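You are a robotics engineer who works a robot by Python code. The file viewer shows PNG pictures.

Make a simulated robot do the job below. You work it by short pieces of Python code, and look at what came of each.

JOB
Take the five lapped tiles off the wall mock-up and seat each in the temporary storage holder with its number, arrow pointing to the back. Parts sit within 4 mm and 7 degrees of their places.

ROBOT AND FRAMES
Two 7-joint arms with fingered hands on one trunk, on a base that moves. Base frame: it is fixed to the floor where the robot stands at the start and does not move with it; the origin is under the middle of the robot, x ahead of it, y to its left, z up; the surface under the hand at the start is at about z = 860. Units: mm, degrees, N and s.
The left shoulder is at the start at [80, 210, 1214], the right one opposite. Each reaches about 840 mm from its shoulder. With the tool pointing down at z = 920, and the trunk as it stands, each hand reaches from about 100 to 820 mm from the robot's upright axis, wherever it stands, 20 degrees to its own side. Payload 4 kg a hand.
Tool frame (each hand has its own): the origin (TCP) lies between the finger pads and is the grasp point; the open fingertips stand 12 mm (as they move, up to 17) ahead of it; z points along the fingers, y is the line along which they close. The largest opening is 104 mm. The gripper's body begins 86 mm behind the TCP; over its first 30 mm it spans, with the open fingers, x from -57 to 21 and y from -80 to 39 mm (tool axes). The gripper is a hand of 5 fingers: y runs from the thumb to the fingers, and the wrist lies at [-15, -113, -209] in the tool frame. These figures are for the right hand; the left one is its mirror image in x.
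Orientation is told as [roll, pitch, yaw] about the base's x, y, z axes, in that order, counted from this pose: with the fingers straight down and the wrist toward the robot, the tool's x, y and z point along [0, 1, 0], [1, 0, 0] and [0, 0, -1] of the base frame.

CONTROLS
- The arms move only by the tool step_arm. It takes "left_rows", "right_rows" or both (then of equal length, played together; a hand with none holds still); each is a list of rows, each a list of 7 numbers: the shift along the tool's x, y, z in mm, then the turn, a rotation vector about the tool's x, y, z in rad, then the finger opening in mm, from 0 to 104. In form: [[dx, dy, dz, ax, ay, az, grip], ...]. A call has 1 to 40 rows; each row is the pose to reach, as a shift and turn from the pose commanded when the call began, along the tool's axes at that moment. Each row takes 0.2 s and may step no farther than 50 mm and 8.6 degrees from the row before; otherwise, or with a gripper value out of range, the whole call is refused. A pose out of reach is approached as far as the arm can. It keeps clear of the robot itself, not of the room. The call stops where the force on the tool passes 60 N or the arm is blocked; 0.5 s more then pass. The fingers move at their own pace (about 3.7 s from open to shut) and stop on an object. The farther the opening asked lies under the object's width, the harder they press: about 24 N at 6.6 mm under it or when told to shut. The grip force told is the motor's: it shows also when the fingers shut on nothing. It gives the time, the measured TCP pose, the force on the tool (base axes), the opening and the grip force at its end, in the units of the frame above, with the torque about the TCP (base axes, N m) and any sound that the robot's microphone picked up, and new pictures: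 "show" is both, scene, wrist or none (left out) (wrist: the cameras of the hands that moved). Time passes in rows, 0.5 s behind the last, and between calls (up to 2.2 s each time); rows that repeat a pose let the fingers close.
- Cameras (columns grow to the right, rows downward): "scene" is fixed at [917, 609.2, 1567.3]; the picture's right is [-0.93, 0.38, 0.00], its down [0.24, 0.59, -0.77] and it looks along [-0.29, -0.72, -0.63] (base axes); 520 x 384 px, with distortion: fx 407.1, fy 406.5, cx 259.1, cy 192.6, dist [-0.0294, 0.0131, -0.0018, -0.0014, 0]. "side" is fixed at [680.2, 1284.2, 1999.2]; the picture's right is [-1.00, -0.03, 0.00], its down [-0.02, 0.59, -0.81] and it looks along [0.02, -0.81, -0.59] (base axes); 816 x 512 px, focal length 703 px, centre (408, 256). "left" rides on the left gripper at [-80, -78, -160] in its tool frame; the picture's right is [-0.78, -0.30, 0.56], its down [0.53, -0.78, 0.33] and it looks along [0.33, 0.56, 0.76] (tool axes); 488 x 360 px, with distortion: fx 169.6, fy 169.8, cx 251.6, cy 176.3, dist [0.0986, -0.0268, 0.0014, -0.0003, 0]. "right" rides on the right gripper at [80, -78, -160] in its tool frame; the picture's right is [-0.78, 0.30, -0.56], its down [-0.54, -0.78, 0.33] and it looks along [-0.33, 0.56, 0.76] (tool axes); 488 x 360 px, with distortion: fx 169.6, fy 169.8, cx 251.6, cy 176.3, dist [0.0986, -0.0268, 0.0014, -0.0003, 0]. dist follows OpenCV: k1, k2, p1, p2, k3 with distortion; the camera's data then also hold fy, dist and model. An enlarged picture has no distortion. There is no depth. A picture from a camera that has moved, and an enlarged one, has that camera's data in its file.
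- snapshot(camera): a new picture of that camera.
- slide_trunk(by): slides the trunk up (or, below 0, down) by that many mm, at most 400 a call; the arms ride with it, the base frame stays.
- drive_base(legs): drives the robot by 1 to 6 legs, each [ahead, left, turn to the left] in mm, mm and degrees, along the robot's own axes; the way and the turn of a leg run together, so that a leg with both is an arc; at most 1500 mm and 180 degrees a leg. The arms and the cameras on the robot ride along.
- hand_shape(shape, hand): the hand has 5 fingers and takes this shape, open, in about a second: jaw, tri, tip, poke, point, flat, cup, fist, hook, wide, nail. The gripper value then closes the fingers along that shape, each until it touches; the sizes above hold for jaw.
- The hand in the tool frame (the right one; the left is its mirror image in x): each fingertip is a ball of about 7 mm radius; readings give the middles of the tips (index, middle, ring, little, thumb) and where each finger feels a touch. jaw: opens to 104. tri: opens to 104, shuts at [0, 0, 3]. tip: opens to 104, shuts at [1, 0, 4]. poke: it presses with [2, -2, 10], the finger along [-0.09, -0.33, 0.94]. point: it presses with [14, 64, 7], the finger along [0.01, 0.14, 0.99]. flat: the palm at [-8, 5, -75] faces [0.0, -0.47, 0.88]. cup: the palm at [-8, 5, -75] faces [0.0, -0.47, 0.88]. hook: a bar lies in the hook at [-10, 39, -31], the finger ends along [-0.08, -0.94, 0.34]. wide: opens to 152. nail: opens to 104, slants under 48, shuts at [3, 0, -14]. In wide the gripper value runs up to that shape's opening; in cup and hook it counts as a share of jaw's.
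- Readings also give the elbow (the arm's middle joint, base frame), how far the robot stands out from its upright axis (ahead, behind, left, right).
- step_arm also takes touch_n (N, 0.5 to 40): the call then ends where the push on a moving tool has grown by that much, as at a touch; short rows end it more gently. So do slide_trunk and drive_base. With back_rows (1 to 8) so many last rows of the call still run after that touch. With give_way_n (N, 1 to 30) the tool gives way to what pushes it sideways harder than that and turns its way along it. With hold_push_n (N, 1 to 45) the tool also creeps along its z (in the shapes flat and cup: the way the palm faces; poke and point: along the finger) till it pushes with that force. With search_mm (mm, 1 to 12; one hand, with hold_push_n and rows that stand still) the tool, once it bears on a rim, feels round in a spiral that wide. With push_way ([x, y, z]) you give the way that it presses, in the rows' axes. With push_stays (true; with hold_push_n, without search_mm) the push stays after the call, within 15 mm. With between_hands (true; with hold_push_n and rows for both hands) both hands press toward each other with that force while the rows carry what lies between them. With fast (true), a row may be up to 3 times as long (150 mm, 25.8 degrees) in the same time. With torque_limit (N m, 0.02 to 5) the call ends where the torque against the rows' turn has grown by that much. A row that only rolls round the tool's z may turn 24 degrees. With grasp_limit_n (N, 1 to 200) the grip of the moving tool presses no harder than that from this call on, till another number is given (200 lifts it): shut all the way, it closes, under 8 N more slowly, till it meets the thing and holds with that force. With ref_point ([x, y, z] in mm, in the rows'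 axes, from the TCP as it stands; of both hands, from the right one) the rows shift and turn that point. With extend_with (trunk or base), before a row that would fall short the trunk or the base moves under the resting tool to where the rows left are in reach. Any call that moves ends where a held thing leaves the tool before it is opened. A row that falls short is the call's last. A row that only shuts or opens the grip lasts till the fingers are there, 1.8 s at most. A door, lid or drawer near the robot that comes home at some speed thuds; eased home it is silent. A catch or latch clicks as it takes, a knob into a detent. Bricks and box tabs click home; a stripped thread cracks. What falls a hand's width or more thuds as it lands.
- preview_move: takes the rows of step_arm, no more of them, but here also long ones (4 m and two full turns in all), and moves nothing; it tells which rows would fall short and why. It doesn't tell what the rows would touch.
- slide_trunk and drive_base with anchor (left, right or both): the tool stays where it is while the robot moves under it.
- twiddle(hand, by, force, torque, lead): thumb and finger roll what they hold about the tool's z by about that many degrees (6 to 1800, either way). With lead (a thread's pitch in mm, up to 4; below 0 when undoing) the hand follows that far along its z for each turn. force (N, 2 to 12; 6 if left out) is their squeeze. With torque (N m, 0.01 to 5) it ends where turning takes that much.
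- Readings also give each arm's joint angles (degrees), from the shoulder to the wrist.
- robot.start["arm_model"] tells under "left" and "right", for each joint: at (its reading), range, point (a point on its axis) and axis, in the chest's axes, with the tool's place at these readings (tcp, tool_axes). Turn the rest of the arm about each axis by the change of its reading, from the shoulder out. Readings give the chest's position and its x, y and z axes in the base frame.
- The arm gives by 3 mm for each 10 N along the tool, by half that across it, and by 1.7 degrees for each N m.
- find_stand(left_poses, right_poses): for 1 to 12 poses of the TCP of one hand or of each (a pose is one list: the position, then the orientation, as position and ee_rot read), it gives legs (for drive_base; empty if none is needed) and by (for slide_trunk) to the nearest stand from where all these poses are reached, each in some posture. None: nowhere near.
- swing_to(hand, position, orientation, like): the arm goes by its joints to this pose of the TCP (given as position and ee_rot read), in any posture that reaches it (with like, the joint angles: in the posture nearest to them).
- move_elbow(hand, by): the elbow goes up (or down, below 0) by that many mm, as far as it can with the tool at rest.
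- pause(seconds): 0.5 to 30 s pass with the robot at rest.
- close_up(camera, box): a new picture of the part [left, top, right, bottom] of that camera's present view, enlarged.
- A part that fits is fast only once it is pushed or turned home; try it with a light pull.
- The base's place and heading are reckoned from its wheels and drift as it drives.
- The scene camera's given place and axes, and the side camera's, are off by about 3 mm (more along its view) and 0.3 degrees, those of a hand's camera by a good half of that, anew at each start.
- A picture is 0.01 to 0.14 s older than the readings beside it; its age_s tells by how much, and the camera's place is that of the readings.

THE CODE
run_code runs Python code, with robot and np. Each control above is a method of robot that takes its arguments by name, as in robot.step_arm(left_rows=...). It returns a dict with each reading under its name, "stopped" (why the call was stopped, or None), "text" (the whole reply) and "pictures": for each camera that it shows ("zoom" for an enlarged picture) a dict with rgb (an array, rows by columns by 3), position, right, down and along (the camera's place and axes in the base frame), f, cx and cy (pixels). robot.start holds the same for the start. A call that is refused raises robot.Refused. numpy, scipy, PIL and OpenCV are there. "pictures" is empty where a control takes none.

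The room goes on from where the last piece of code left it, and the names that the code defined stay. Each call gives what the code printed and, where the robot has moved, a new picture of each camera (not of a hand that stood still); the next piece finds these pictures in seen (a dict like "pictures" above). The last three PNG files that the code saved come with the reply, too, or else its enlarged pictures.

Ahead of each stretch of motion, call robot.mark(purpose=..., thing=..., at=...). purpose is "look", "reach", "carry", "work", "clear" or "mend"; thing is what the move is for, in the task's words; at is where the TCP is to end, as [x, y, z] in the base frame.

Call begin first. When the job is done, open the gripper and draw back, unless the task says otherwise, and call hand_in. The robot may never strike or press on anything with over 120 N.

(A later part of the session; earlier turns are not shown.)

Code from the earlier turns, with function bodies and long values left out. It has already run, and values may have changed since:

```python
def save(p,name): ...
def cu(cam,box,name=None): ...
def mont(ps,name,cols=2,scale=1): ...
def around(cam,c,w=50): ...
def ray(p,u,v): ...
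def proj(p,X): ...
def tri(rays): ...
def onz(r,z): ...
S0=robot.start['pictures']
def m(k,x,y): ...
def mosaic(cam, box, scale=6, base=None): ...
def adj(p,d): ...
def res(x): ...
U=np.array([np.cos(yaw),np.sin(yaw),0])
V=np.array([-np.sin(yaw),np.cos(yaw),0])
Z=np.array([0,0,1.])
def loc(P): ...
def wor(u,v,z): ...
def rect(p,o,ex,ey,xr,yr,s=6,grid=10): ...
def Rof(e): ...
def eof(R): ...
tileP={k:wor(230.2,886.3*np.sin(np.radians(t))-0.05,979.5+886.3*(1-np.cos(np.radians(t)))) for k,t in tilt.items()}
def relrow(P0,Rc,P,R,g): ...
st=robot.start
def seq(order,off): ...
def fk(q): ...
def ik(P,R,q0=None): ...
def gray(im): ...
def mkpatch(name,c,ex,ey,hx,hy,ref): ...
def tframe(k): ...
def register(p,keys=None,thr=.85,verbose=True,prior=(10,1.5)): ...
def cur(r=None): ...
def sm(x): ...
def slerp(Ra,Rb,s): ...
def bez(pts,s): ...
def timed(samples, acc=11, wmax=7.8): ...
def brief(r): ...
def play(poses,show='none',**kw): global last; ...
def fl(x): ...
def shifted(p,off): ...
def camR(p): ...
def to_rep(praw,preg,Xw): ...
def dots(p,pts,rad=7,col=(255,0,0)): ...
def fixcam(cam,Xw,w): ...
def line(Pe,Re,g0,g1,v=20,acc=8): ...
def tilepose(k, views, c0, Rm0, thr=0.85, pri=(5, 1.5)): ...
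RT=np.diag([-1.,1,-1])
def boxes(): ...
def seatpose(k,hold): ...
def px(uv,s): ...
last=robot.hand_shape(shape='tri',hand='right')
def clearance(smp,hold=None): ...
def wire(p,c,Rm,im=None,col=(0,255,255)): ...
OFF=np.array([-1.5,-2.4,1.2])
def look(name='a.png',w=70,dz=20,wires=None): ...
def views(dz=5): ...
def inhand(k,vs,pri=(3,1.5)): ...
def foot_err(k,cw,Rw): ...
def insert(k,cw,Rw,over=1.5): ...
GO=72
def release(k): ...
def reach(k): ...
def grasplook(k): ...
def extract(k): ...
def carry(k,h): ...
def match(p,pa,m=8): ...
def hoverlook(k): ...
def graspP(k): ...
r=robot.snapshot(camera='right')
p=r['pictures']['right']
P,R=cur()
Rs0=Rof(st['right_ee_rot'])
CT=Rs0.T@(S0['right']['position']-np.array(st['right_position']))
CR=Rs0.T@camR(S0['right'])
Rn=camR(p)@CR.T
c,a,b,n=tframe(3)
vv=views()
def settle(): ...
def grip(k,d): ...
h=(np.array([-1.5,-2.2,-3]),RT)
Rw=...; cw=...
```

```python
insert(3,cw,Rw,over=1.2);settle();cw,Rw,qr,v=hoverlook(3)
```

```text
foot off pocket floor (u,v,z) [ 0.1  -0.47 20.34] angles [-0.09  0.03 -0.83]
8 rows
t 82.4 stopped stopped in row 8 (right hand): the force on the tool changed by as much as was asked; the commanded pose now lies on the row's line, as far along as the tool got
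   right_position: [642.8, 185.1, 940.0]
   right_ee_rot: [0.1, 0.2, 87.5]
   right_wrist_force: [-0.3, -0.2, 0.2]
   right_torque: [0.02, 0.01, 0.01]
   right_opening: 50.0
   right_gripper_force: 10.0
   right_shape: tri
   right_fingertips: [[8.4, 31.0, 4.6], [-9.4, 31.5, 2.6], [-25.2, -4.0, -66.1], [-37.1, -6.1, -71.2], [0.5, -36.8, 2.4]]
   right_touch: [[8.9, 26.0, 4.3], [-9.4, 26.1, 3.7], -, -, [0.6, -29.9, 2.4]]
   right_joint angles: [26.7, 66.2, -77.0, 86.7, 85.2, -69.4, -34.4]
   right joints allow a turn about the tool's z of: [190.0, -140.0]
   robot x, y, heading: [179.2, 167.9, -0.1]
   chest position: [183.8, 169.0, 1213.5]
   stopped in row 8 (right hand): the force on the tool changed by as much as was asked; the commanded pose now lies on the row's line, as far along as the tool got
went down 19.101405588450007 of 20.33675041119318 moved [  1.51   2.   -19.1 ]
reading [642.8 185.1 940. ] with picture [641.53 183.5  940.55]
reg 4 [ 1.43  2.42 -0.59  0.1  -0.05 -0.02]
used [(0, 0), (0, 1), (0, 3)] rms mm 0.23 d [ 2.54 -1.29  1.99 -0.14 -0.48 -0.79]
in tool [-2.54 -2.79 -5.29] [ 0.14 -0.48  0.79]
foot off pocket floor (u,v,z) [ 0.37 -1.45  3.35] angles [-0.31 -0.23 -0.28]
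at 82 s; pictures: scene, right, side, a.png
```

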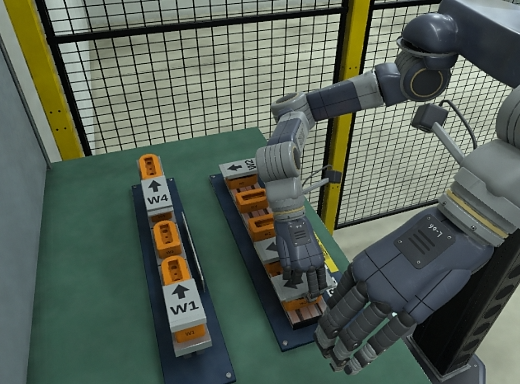

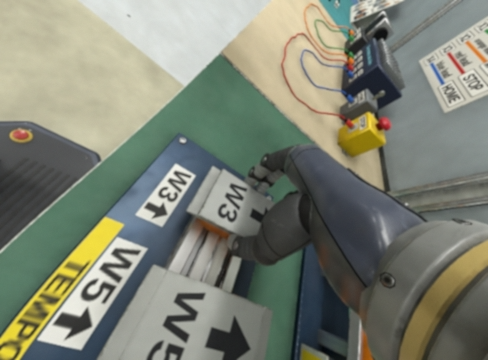

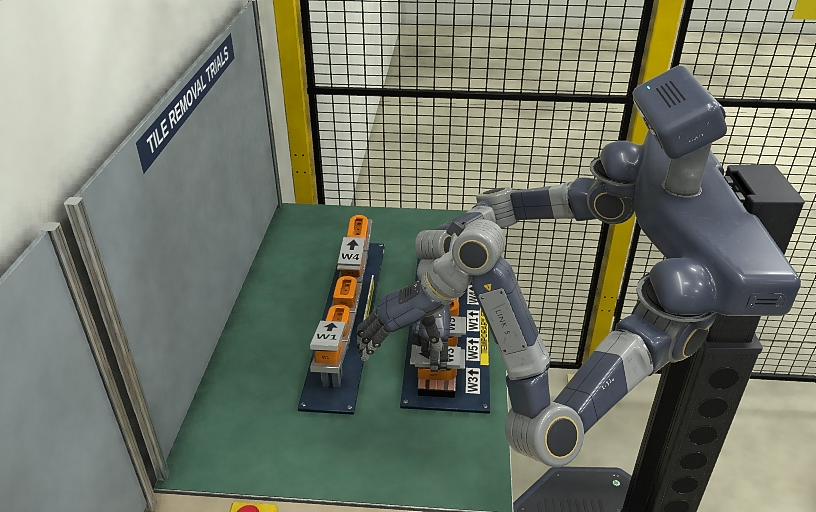

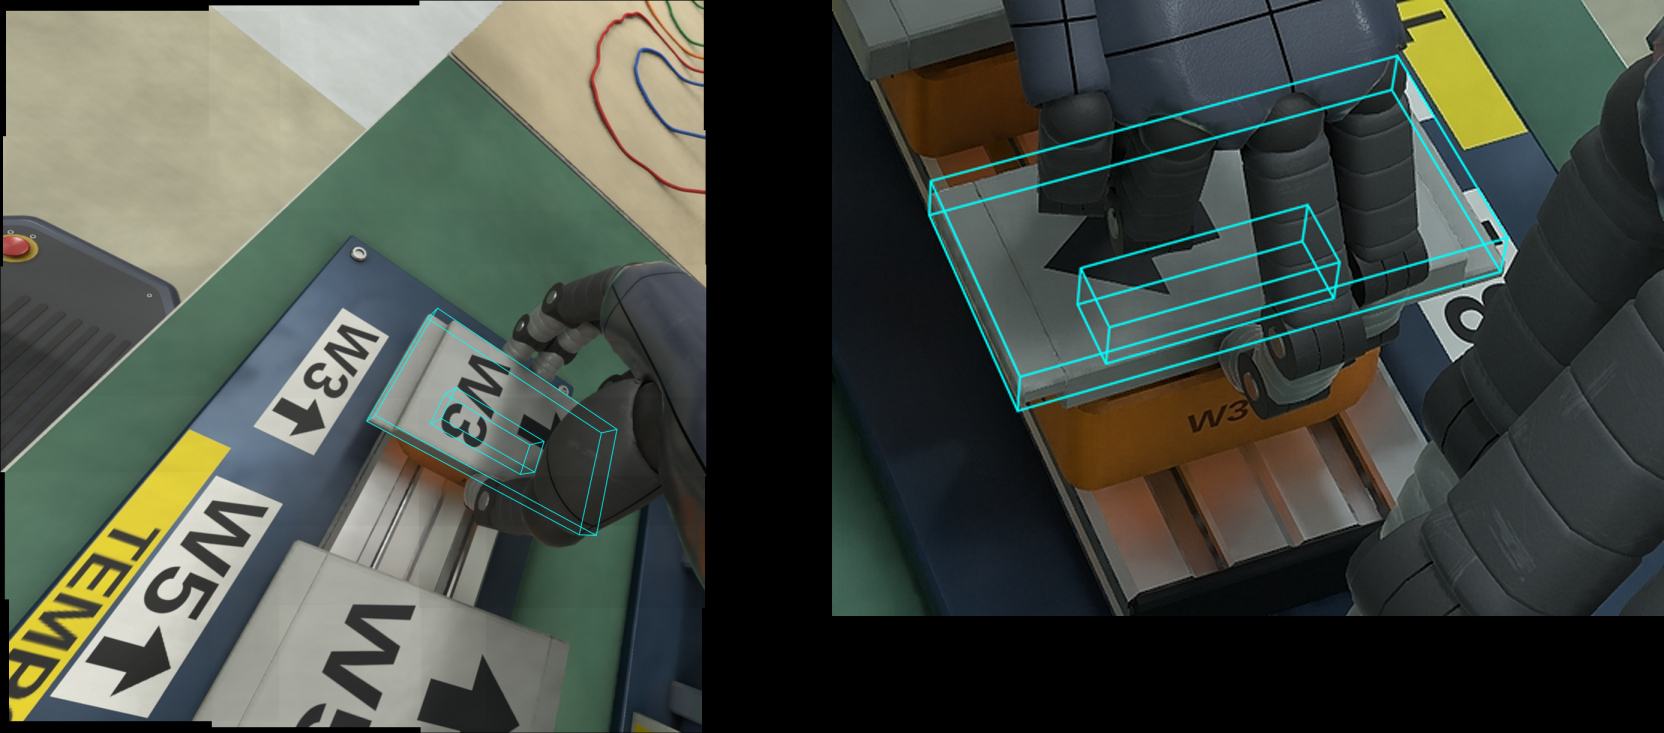

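```python
def grasplook(k):
    settle();P,R=cur()
    hz=cu('right',[165,130,305,275])
    # the hand camera in the tool's own frame, free of pose noise
    p=dict(hz);p['position']=CT;p['right'],p['down'],p['along']=CR.T
    tb=R.T@(tileP[k]+OFF-P)
    ct,Rt_=tilepose(k,[p],np.array([0,-2.5,-4.0]),RT,pri=(.02,.2))
    print('by poses',tb,'hand cam at z=-4',ct)
    v=fixcam('scene',P-OFF,80);s_=fixcam('side',P-OFF,80)
    tips=[P-OFF+R@np.array(last['right_fingertips'][i]) for i in(0,1,4)]
    mont([dots(v,tips),dots(s_,tips)],'a.png');return tb,ct
hz=cu('right',[165,130,305,275]);p=dict(hz);p['position']=CT;p['right'],p['down'],p['along']=CR.T
print('held reference',tilepose(3,[p],np.array([0,-2.5,-4.0]),RT,pri=(.02,.2))[0])
release(3);settle();reach(1);tb,ct=grasplook(1)
```

```text
used [(0, 0), (0, 1), (0, 3)] rms mm 0.2 d [ 1.88 -1.72  0.   -0.01 -0.05 -0.42]
held reference [-1.88 -4.22 -4.  ]
5 rows
t 84.6 stopped None
   right_position: [642.8, 184.3, 966.1]
   right_ee_rot: [0.1, 0.2, 87.5]
   right_wrist_force: [0.1, 0.2, 0.1]
   right_torque: [-0.02, 0.01, 0.0]
   right_opening: 71.6
   right_gripper_force: 0.2
   right_shape: tri
   right_fingertips: [[8.7, 42.0, 4.5], [-8.4, 43.0, 3.2], [-25.7, -7.0, -55.9], [-37.1, -9.5, -62.4], [-0.3, -45.4, 4.0]]
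   right_joint angles: [25.9, 68.7, -74.4, 87.1, 86.8, -71.9, -32.7]
   right joints allow a turn about the tool's z of: [210.0, -140.0]
   robot x, y, heading: [179.2, 167.9, -0.1]
   chest position: [183.7, 169.1, 1213.5]
reading [642.8 184.3 966.1] with picture [643.37 183.81 965.58]
[(20, 'S3'), (29, 'S3'), (38, 'S3'), (47, 'S3'), (55, 'S3'), (63, 'S3'), (70, 'S3'), (75, 'S3'), (63, 'T1'), (48, 'T1'), (36, 'T1'), (29, 'T1'), (29, 'T1'), (29, 'T1'), (26, 'T1'), (18, 'T1'), (8, 'T1'), (5, 'T1'), (5, 'T1')]
19 rows
t 89.0 stopped None
   right_position: [876.2, 187.7, 1005.4]
   right_ee_rot: [13.9, -0.1, -2.8]
   right_wrist_force: [-1.1, 0.3, 0.2]
   right_torque: [-0.02, 0.01, 0.02]
   right_opening: 71.6
   right_gripper_force: 0.0
   right_shape: tri
   right_fingertips: [[8.7, 42.0, 4.5], [-8.4, 43.0, 3.2], [-25.7, -7.0, -55.9], [-37.1, -9.5, -62.4], [-0.3, -45.4, 4.0]]
   right_joint angles: [5.6, 79.8, -70.5, 51.7, 50.3, -63.9, 53.5]
   right joints allow a turn about the tool's z of: [50.0, -70.0]
   robot x, y, heading: [179.2, 167.9, -0.1]
   chest position: [184.8, 169.9, 1213.9]
reading [ 876.2  187.7 1005.4] with picture [ 878.06  185.67 1005.45]
used [(0, 0), (0, 1), (0, 3)] rms mm 0.13 d [ 2.22 -1.86  0.   -0.01 -0.05 -0.47]
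by poses [-1.81 -2.42 -2.1 ] hand cam at z=-4 [-2.22 -4.36 -4.  ]
at 89 s; pictures: scene, right, side, a.png
```

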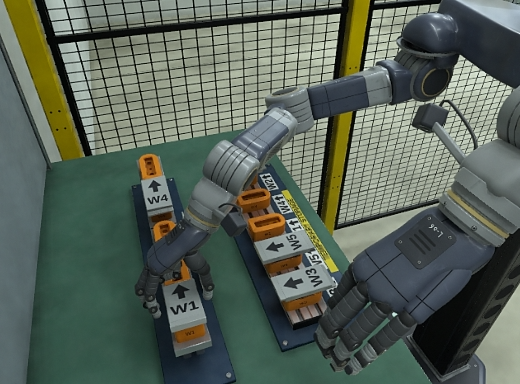

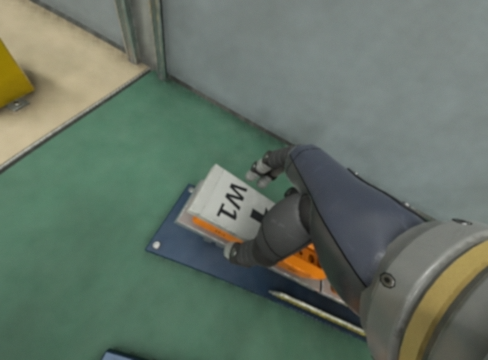

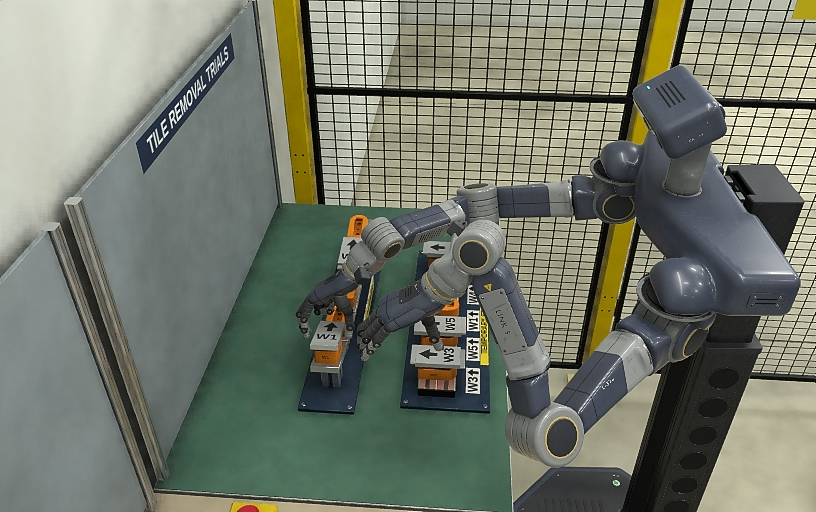

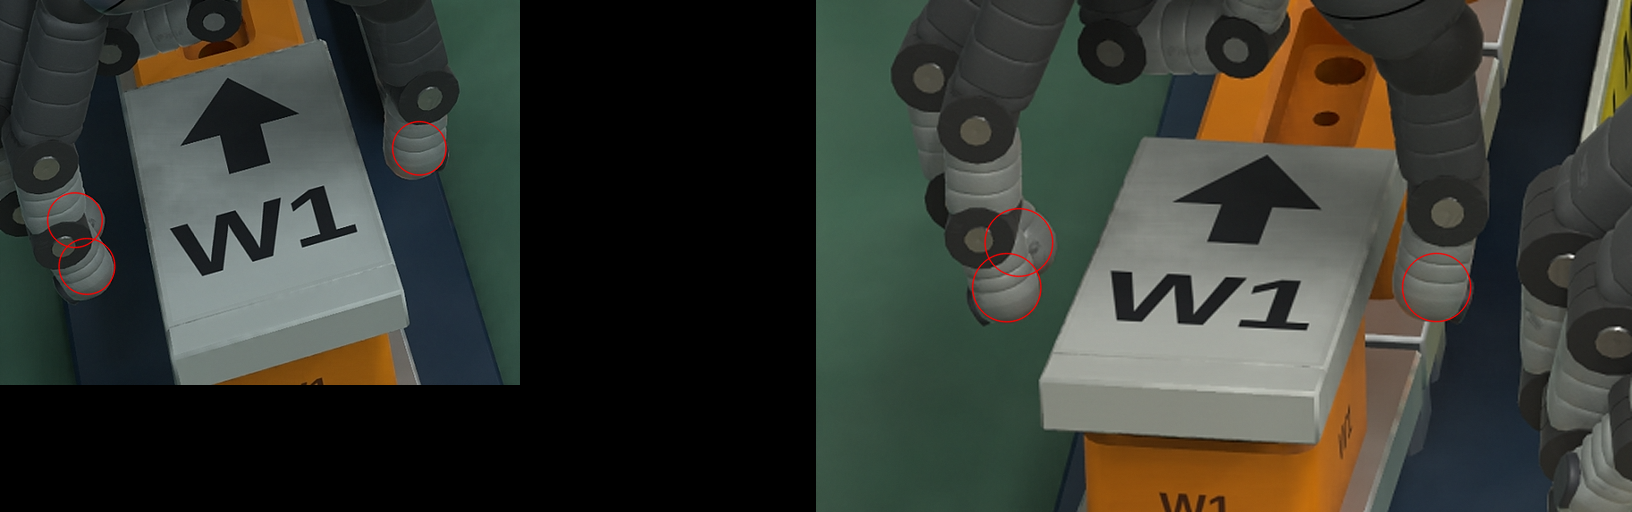

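```python
grip(1,np.zeros(3));h=extract(1);settle()
```

```text
1 rows
t 90.9 stopped None
   right_position: [876.4, 188.0, 1005.6]
   right_ee_rot: [13.9, -0.1, -2.8]
   right_wrist_force: [0.4, -0.1, -0.6]
   right_mean force: [0.04, 0.19, 0.01]
   right_torque: [0.02, 0.01, -0.01]
   right_opening: 49.9
   right_gripper_force: 10.0
   right_shape: tri
   right_fingertips: [[9.1, 30.8, 3.5], [-9.5, 31.7, 4.2], [-25.4, -7.5, -60.4], [-35.3, -7.2, -67.2], [-0.5, -35.0, 2.9]]
   right_touch: [[9.7, 26.3, 3.6], [-9.3, 26.2, 3.5], -, -, [0.3, -29.7, 3.1]]
   right_joint angles: [5.5, 79.9, -70.5, 51.6, 50.3, -63.9, 53.4]
   right joints allow a turn about the tool's z of: [50.0, -70.0]
   robot x, y, heading: [179.2, 167.9, -0.1]
   chest position: [184.8, 169.9, 1213.9]
7 rows
t 92.7 stopped None
   right_position: [877.8, 180.9, 1028.7]
   right_ee_rot: [13.9, -0.1, -2.9]
   right_wrist_force: [0.4, 0.7, -2.1]
   right_torque: [0.0, 0.03, -0.01]
   right_opening: 49.9
   right_gripper_force: 10.2
   right_shape: tri
   right_fingertips: [[9.1, 30.8, 3.5], [-9.5, 31.7, 4.2], [-25.5, -5.0, -64.7], [-37.2, -4.3, -70.0], [-0.5, -35.0, 2.9]]
   right_touch: [[9.3, 26.2, 4.1], [-9.4, 25.2, 4.4], -, -, [-0.1, -30.3, 3.2]]
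   right_joint angles: [6.5, 82.4, -70.2, 52.5, 52.5, -66.1, 52.9]
   right joints allow a turn about the tool's z of: [50.0, -70.0]
   robot x, y, heading: [179.2, 167.9, -0.1]
   chest position: [184.9, 169.9, 1213.7]
used [(0, 0), (0, 1), (0, 3), (1, 0), (1, 1), (1, 2), (1, 3), (2, 0), (2, 1), (2, 2), (2, 3)] rms mm 0.3 d [ 4.91 -1.97 -2.33  0.1  -0.59  0.2 ]
in tool [-4.91 -3.47 -0.97] [-0.1  -0.59 -0.2 ]
reading [ 877.8  180.9 1028.7] with picture [ 876.43  180.42 1028.58]
at 93 s; pictures: scene, right, side, a.png
```

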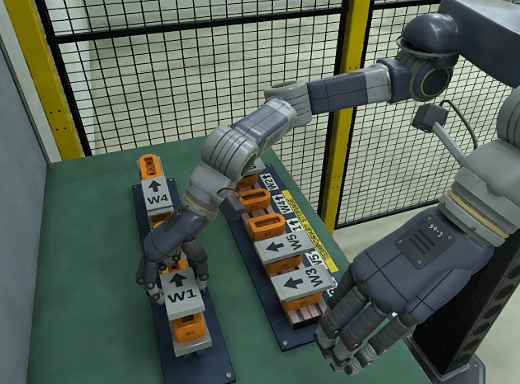

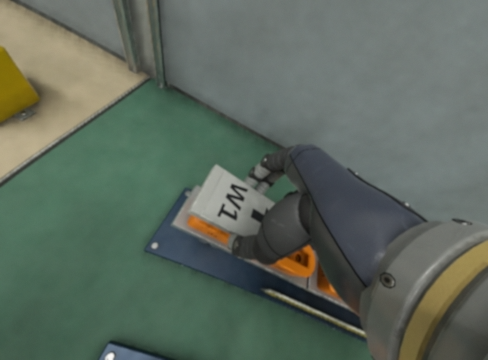

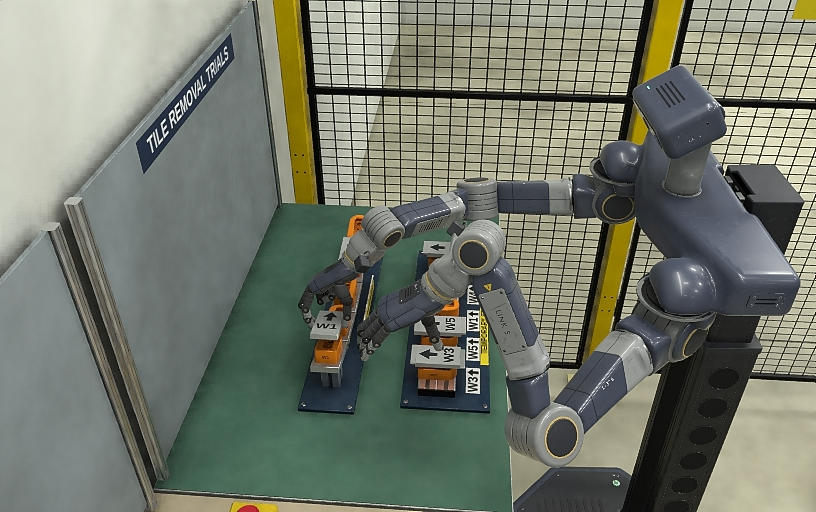

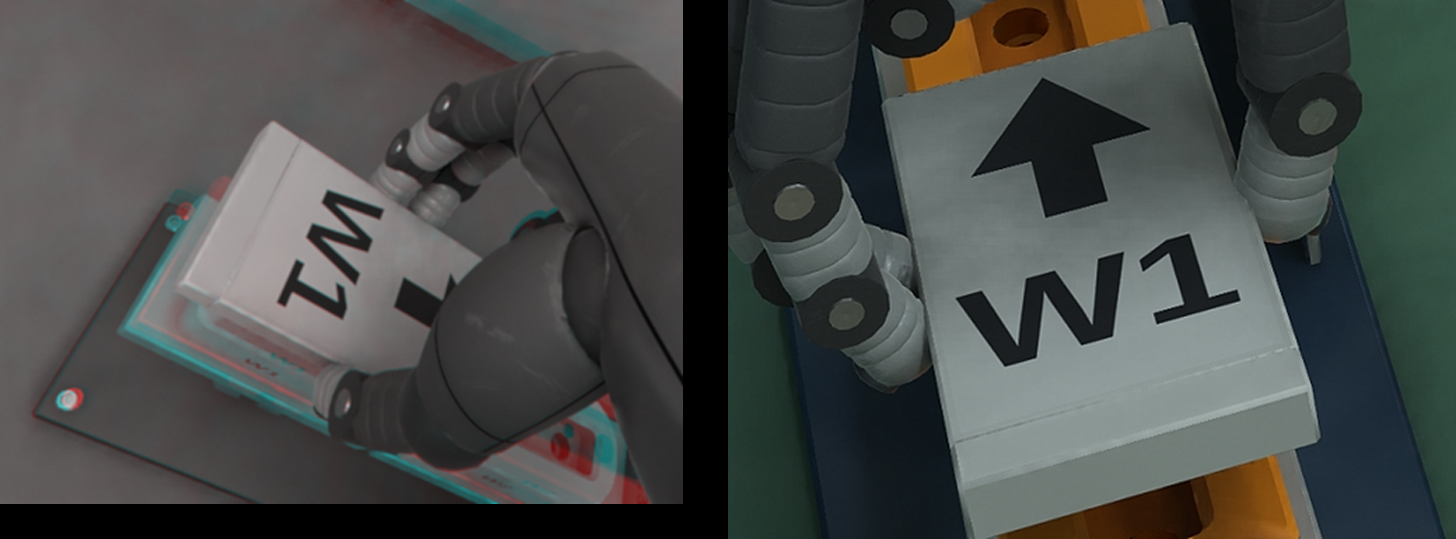

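```python
h=(np.array([-2.3,-2.2,-3]),RT)
carry(1,h)
if not last['stopped']: settle();cw,Rw,qr,v=hoverlook(1)
```

```text
[(13, 'WH1'), (16, 'WH1'), (19, 'WH1'), (24, 'WH1'), (39, 'WH1'), (51, 'WH2'), (58, 'WH2'), (64, 'WH2'), (69, 'S3'), (62, 'S5'), (56, 'S5'), (52, 'S5'), (49, 'S5'), (47, 'S5'), (44, 'S5'), (43, 'S5'), (46, 'S5'), (45, 'H1'), (32, 'H1'), (18, 'H1'), (10, 'H1'), (7, 'H1')]
22 rows
t 97.5 stopped None
   right_position: [631.4, -17.1, 957.1]
   right_ee_rot: [0.0, -0.2, 86.8]
   right_wrist_force: [0.2, -0.7, -1.4]
   right_torque: [-0.03, -0.01, -0.01]
   right_opening: 49.4
   right_gripper_force: 10.1
   right_shape: tri
   right_fingertips: [[9.1, 30.8, 3.5], [-9.5, 31.7, 4.2], [-25.5, -5.0, -64.7], [-37.2, -4.3, -70.0], [-0.5, -35.0, 2.9]]
   right_touch: [[8.8, 26.2, 3.9], [-8.4, 26.4, 4.5], -, -, [0.9, -30.1, 2.0]]
   right_joint angles: [57.5, 63.8, -73.2, 91.9, 94.8, -85.7, -56.9]
   right joints allow a turn about the tool's z of: [190.0, -130.0]
   robot x, y, heading: [179.2, 167.9, -0.1]
   chest position: [183.7, 168.7, 1213.9]
[630.4  -16.38 959.4 ]
reading [631.4 -17.1 957.1] with picture [631.44 -17.4  956.2 ]
reg 8 [ 0.06  2.43  0.27  0.06 -0.   -0.06]
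used [(0, 0), (0, 1), (0, 3), (1, 2)] rms mm 0.09 d [ 3.34  0.22 -0.28  0.02 -0.43 -0.53]
in tool [-3.34 -1.28 -3.02] [-0.02 -0.43  0.53]
foot off pocket floor (u,v,z) [ 1.58 -1.33 17.24] angles [ 0.23 -0.47 -0.76]
at 97 s; pictures: scene, right, side, a.png
```

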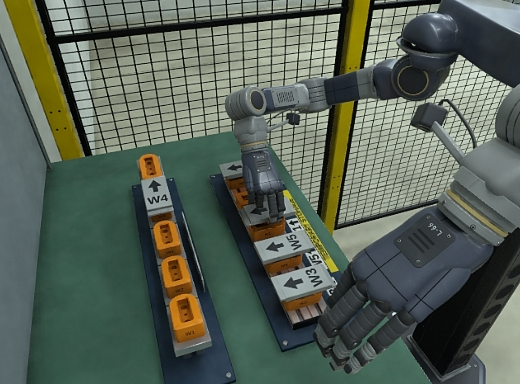

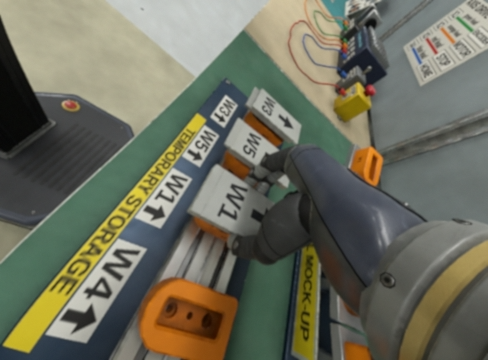

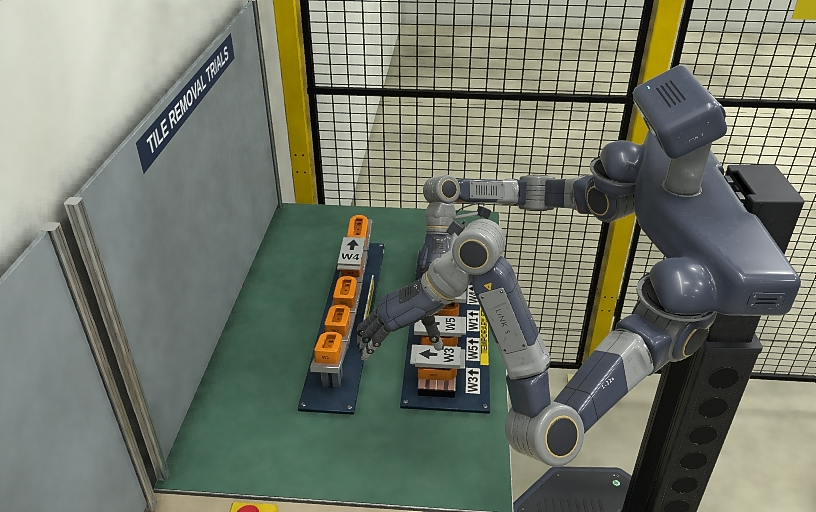

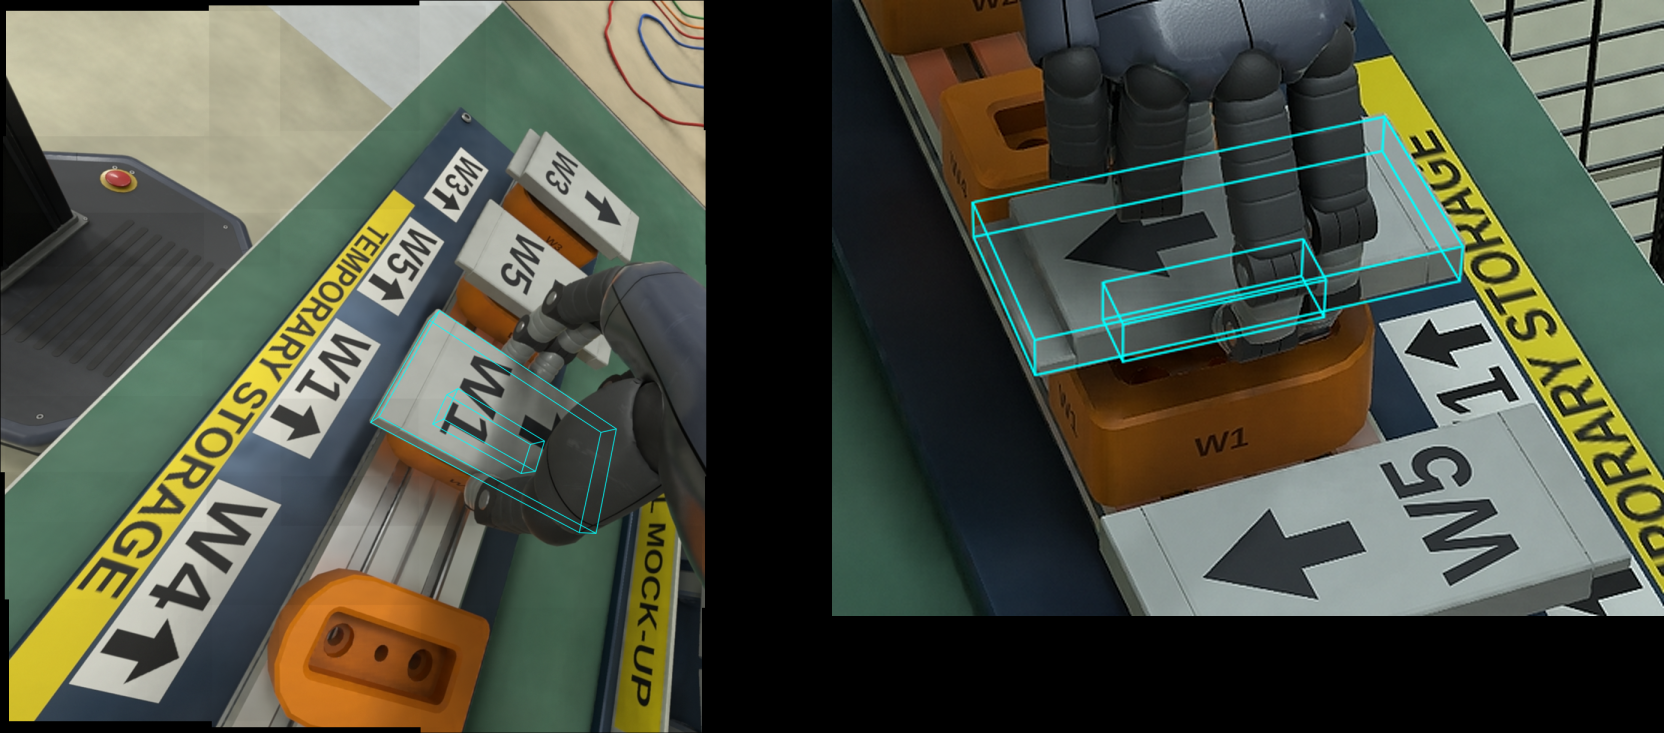

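```python
insert(1,cw,Rw,over=1.2);settle();cw,Rw,qr,v=hoverlook(1)
```

```text
foot off pocket floor (u,v,z) [ 1.58 -1.33 17.24] angles [ 0.23 -0.47 -0.76]
7 rows
t 99.1 stopped stopped in row 6 (right hand): the force on the tool changed by as much as was asked; the commanded pose now lies on the row's line, as far along as the tool got
   right_position: [628.8, -15.2, 948.8]
   right_ee_rot: [-0.1, -0.2, 87.6]
   right_wrist_force: [0.7, 0.3, -1.4]
   right_torque: [-0.01, -0.02, 0.04]
   right_opening: 49.3
   right_gripper_force: 9.9
   right_shape: tri
   right_fingertips: [[9.1, 30.8, 3.5], [-9.5, 31.7, 4.2], [-25.5, -5.0, -64.7], [-37.2, -4.3, -70.0], [-0.5, -35.0, 2.9]]
   right_touch: [[8.6, 25.1, 4.5], [-9.5, 25.9, 4.7], -, -, [0.3, -29.6, 2.7]]
   right_joint angles: [57.5, 62.7, -73.8, 91.7, 94.0, -85.6, -58.1]
   right joints allow a turn about the tool's z of: [120.0, -130.0]
   robot x, y, heading: [179.2, 167.9, -0.1]
   chest position: [183.7, 168.8, 1213.9]
   stopped in row 6 (right hand): the force on the tool changed by as much as was asked; the commanded pose now lies on the row's line, as far along as the tool got
went down 7.717789031700136 of 17.23719872728418 moved [-2.74  1.95 -7.72]
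reading [628.8 -15.2 948.8] with picture [629.07 -15.17 948.44]
reg 8 [ 0.47  2.05 -0.28  0.05 -0.02 -0.12]
used [(0, 0), (0, 1), (0, 3), (1, 2)] rms mm 0.08 d [ 4.2  -0.09 -0.72 -0.   -0.21 -0.98]
in tool [-4.2  -1.59 -2.58] [ 0.   -0.21  0.98]
foot off pocket floor (u,v,z) [-0.23  0.39  8.85] angles [ 0.2  -0.26 -0.37]
at 99 s; pictures: scene, right, side, a.png
```

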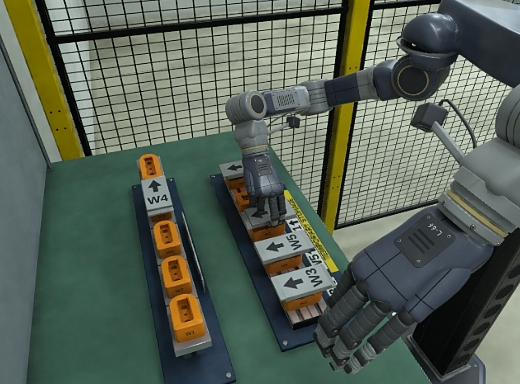

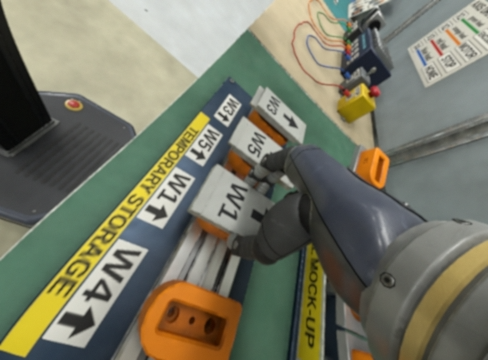

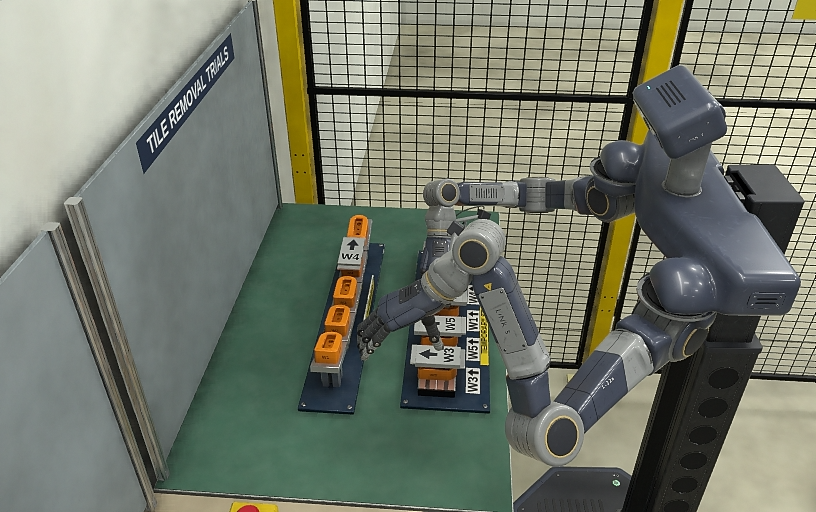

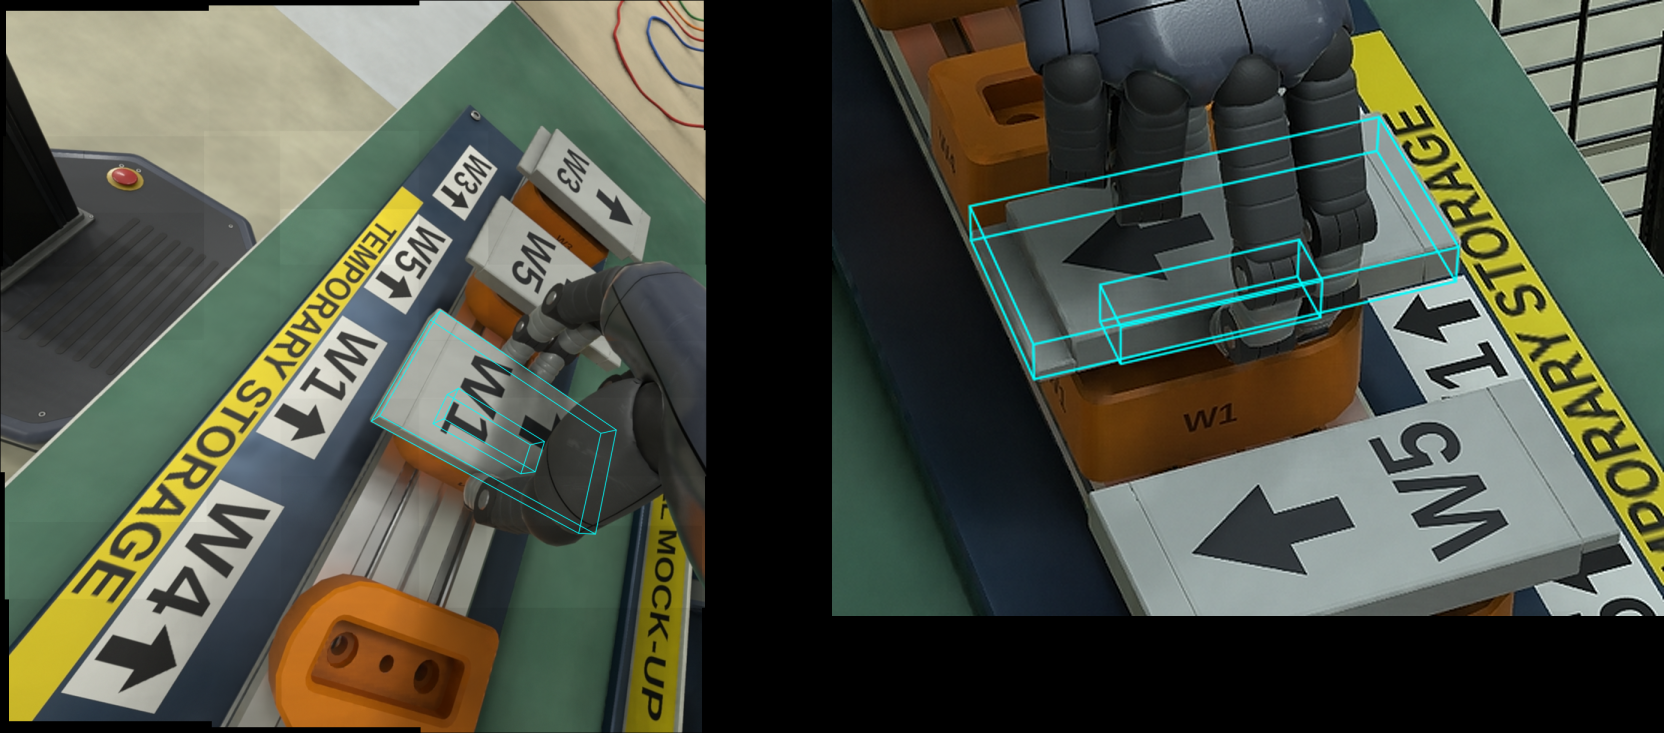

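```python
P,R=cur();robot.mark(purpose='carry',thing='tile W1',at=fl(P-Z*8))
play([(P+(0.5*U-0.3*V)*min(1,d/2)-Z*d,R,0) for d in (1.5,3.5,5.5,7.3,8.8,10)],touch_n=5)
settle();cw,Rw,qr,v=hoverlook(1)
```

```text
6 rows
t 100.6 stopped None
   right_position: [629.3, -17.0, 940.2]
   right_ee_rot: [-0.1, -0.2, 87.6]
   right_wrist_force: [-1.3, -0.5, 4.3]
   right_torque: [0.0, -0.01, 0.05]
   right_opening: 49.3
   right_gripper_force: 9.7
   right_shape: tri
   right_fingertips: [[9.1, 30.8, 3.5], [-9.5, 31.7, 4.2], [-25.5, -5.0, -64.7], [-37.2, -4.3, -70.0], [-0.5, -35.0, 2.9]]
   right_touch: [[9.2, 26.5, 4.0], [-9.8, 26.1, 3.4], -, -, [-0.4, -29.4, 2.7]]
   right_joint angles: [57.7, 61.7, -74.4, 91.1, 93.3, -85.2, -59.1]
   right joints allow a turn about the tool's z of: [200.0, -130.0]
   robot x, y, heading: [179.2, 167.9, -0.1]
   chest position: [183.2, 169.2, 1213.8]
reading [629.3 -17.  940.2] with picture [630.01 -15.35 940.02]
reg 8 [-0.15  1.81 -0.07  0.12  0.   -0.07]
used [(0, 0), (0, 1), (0, 3), (1, 2)] rms mm 0.09 d [ 3.41  0.39  0.38 -0.01 -0.58 -0.17]
in tool [-3.41 -1.11 -3.68] [ 0.01 -0.58  0.17]
foot off pocket floor (u,v,z) [-0.01  0.13  1.47] angles [ 0.18 -0.59  0.43]
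at 101 s; pictures: scene, right, side, a.png
```

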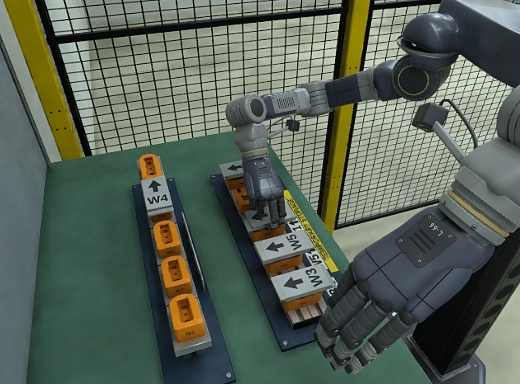

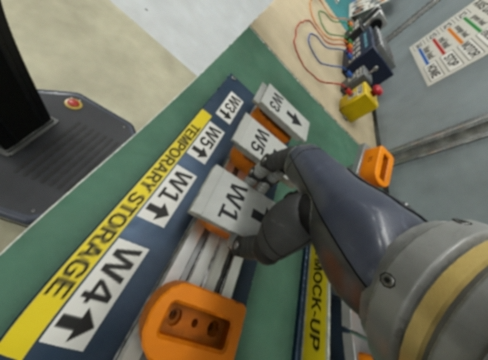

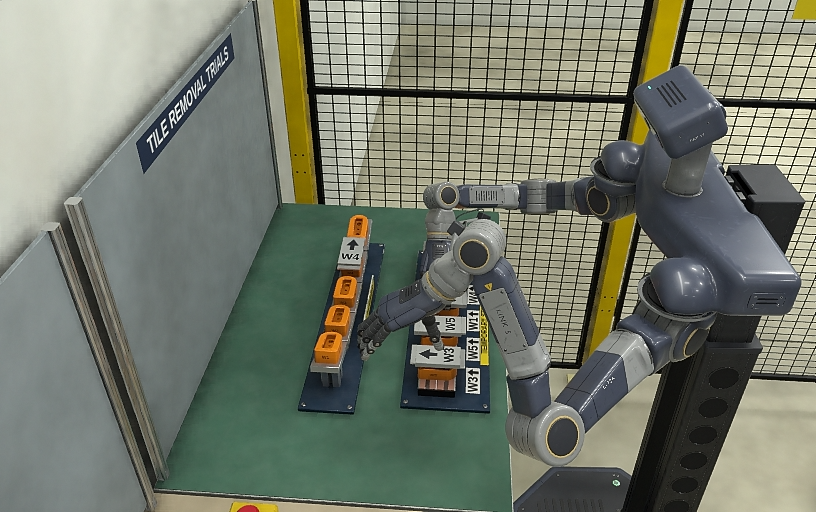

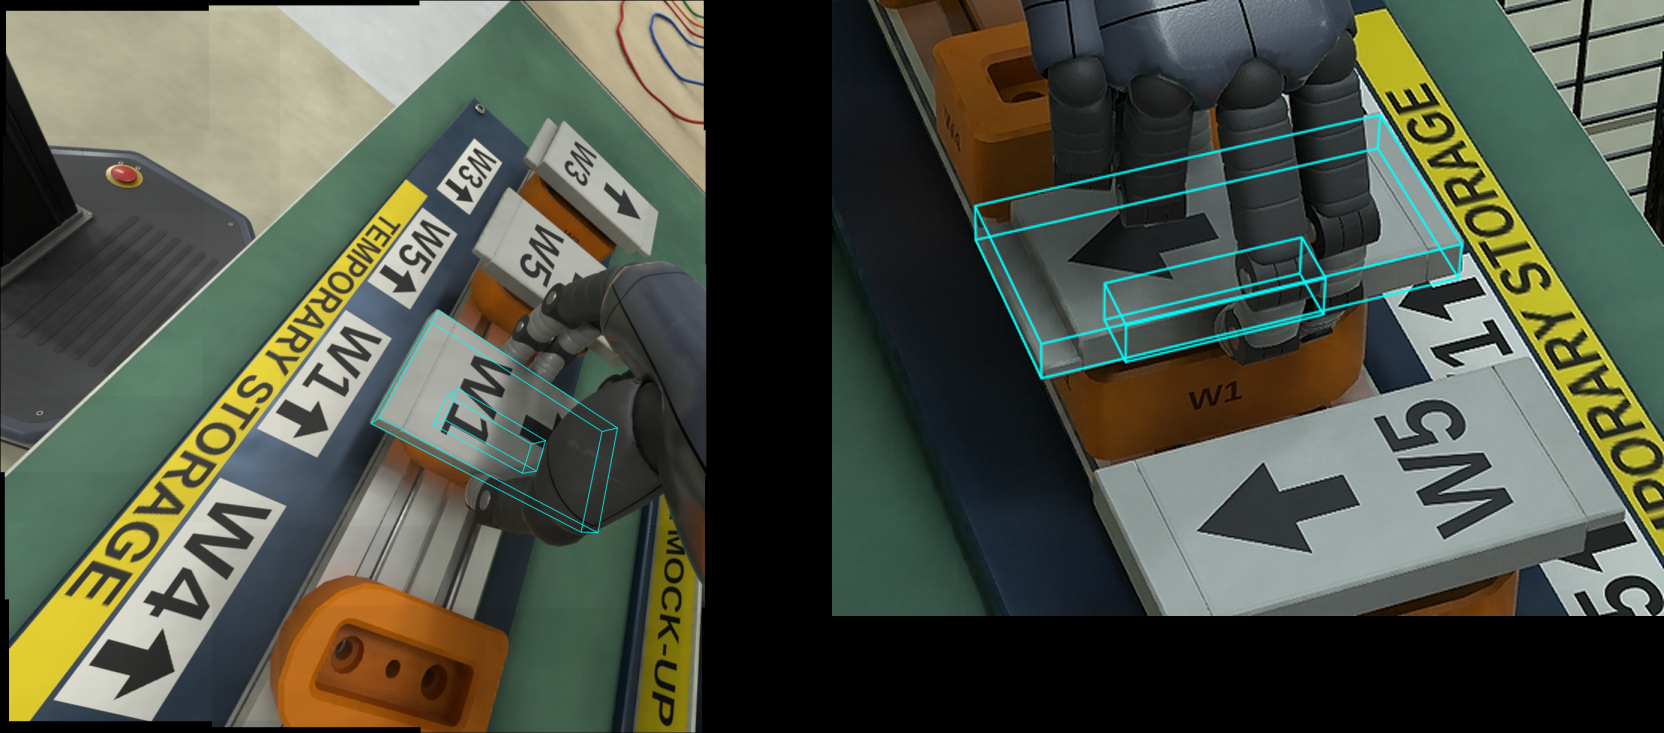

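```python
def graspP(k):
    c,a,b,n=tframe(k);return c+np.array([-2.1,-3.4,1.0])-3.3*n+2.7*b
release(1);settle();reach(4);tb,ct=grasplook(4)
```

```text
5 rows
t 103.3 stopped None
   right_position: [629.3, -14.8, 965.1]
   right_ee_rot: [-0.1, -0.1, 87.6]
   right_wrist_force: [0.1, -0.1, 0.5]
   right_torque: [-0.01, -0.03, 0.0]
   right_opening: 72.8
   right_gripper_force: 0.0
   right_shape: tri
   right_fingertips: [[8.8, 42.7, 4.6], [-8.7, 43.0, 3.8], [-25.7, -6.8, -56.1], [-38.1, -7.2, -61.6], [-1.2, -44.3, 2.4]]
   right_joint angles: [56.8, 64.1, -71.7, 92.0, 95.2, -87.3, -56.6]
   right joints allow a turn about the tool's z of: [120.0, -130.0]
   robot x, y, heading: [179.2, 167.9, -0.1]
   chest position: [183.3, 168.6, 1213.6]
reading [629.3 -14.8 965.1] with picture [629.33 -16.84 965.1 ]
[(20, 'S1'), (27, 'S1'), (34, 'S1'), (41, 'S1'), (48, 'S1'), (55, 'S1'), (63, 'S1'), (76, 'S1'), (72, 'T4'), (57, 'T4'), (44, 'T4'), (37, 'T4'), (34, 'T4'), (32, 'T4'), (25, 'T4'), (17, 'T4'), (7, 'T4'), (5, 'T4'), (5, 'T4')]
19 rows
t 107.6 stopped None
   right_position: [858.9, -137.8, 982.3]
   right_ee_rot: [-7.1, 0.0, -2.5]
   right_wrist_force: [-0.5, -1.0, -0.2]
   right_torque: [-0.02, 0.0, 0.0]
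   right_opening: 72.8
   right_gripper_force: 0.0
   right_shape: tri
   right_fingertips: [[8.8, 42.7, 4.6], [-8.7, 43.0, 3.8], [-25.7, -6.8, -56.1], [-38.1, -7.2, -61.6], [-1.2, -44.3, 2.4]]
   right_joint angles: [39.9, 77.0, -73.2, 63.6, 50.0, -66.9, 23.2]
   right joints allow a turn about the tool's z of: [90.0, -70.0]
   robot x, y, heading: [179.2, 167.9, -0.1]
   chest position: [183.8, 168.7, 1214.4]
reading [ 858.9 -137.8  982.3] with picture [ 859.8  -138.42  982.29]
used [(0, 0), (0, 1), (0, 3)] rms mm 0.24 d [ 1.   -0.72  0.    0.01 -0.04 -0.77]
by poses [-0.22 -2.02 -5.02] hand cam at z=-4 [-1.   -3.22 -4.  ]
at 108 s; pictures: scene, right, side, a.png
```

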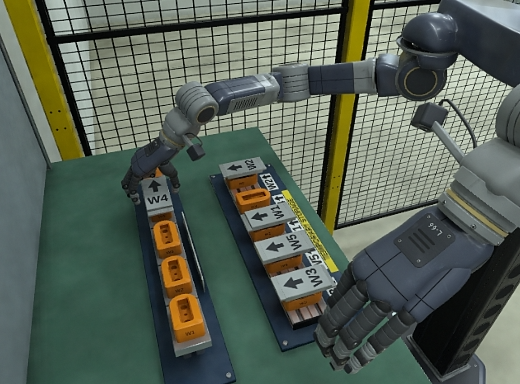

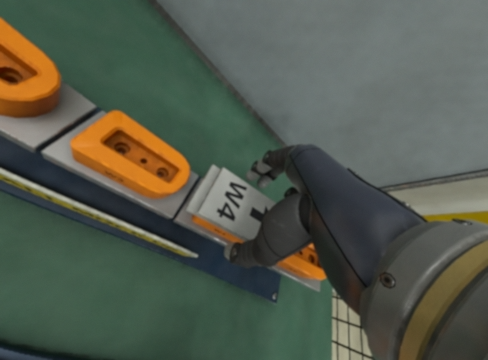

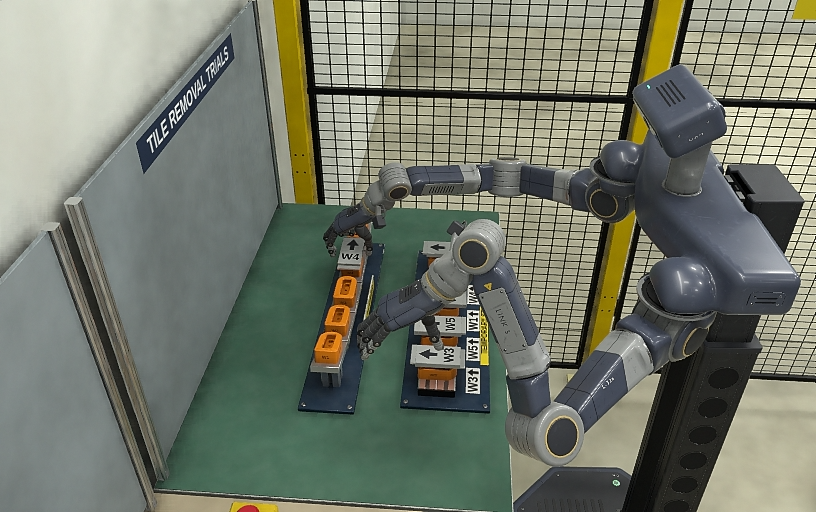

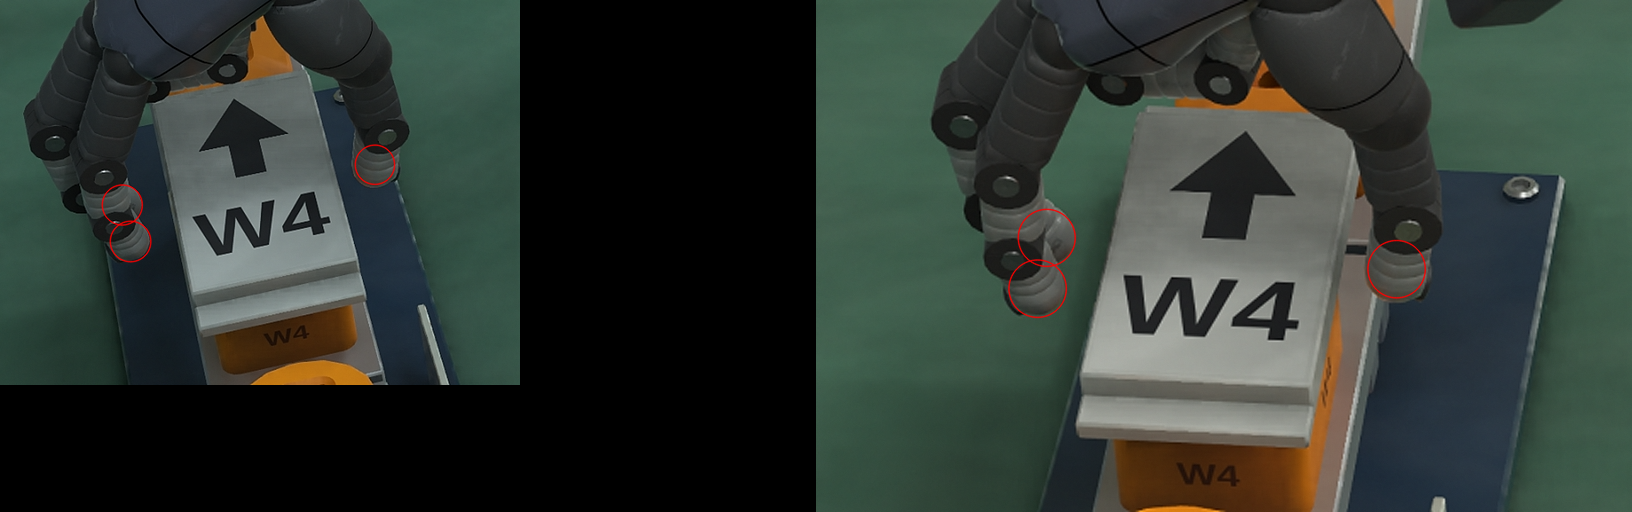

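```python
grip(4,np.zeros(3));h=extract(4);settle()
```

```text
1 rows
t 109.3 stopped None
   right_position: [859.1, -137.8, 982.3]
   right_ee_rot: [-7.1, 0.0, -2.5]
   right_wrist_force: [-0.3, 0.8, 0.7]
   right_mean force: [-0.04, 0.22, -0.15]
   right_torque: [-0.01, -0.01, 0.01]
   right_opening: 50.3
   right_gripper_force: 10.0
   right_shape: tri
   right_fingertips: [[8.7, 31.7, 4.2], [-9.2, 32.8, 4.1], [-25.2, -7.0, -60.7], [-36.0, -7.4, -65.5], [-0.3, -33.9, 3.6]]
   right_touch: [[9.2, 26.7, 4.0], [-9.5, 27.7, 4.4], -, -, [0.0, -28.7, 2.7]]
   right_joint angles: [39.9, 77.0, -73.2, 63.6, 50.0, -66.9, 23.2]
   right joints allow a turn about the tool's z of: [90.0, -70.0]
   robot x, y, heading: [179.2, 167.9, -0.1]
   chest position: [184.0, 168.7, 1214.4]
7 rows
t 110.9 stopped None
   right_position: [859.9, -137.1, 1005.7]
   right_ee_rot: [-7.1, 0.0, -2.5]
   right_wrist_force: [-0.5, -0.3, -0.8]
   right_torque: [-0.03, -0.01, 0.02]
   right_opening: 50.1
   right_gripper_force: 9.9
   right_shape: tri
   right_fingertips: [[8.7, 31.7, 4.2], [-9.6, 31.2, 3.7], [-24.8, -5.0, -66.2], [-37.5, -6.0, -71.3], [0.2, -35.2, 3.4]]
   right_touch: [[8.8, 27.3, 3.5], [-9.4, 27.1, 4.4], -, -, [0.5, -29.7, 2.2]]
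   right_joint angles: [39.3, 79.3, -71.5, 63.7, 51.2, -69.5, 22.7]
   right joints allow a turn about the tool's z of: [90.0, -70.0]
   robot x, y, heading: [179.2, 167.9, -0.1]
   chest position: [184.1, 168.8, 1214.4]
used [(0, 0), (0, 1), (0, 3), (1, 0), (1, 1), (1, 2), (1, 3), (2, 0), (2, 1), (2, 2), (2, 3)] rms mm 0.52 d [ 1.15  0.53  0.19  0.01  0.01 -0.13]
in tool [-1.15 -0.97 -3.49] [-0.01  0.01  0.13]
reading [ 859.9 -137.1 1005.7] with picture [ 859.86 -135.63 1006.57]
at 111 s; pictures: scene, right, side, a.png
```

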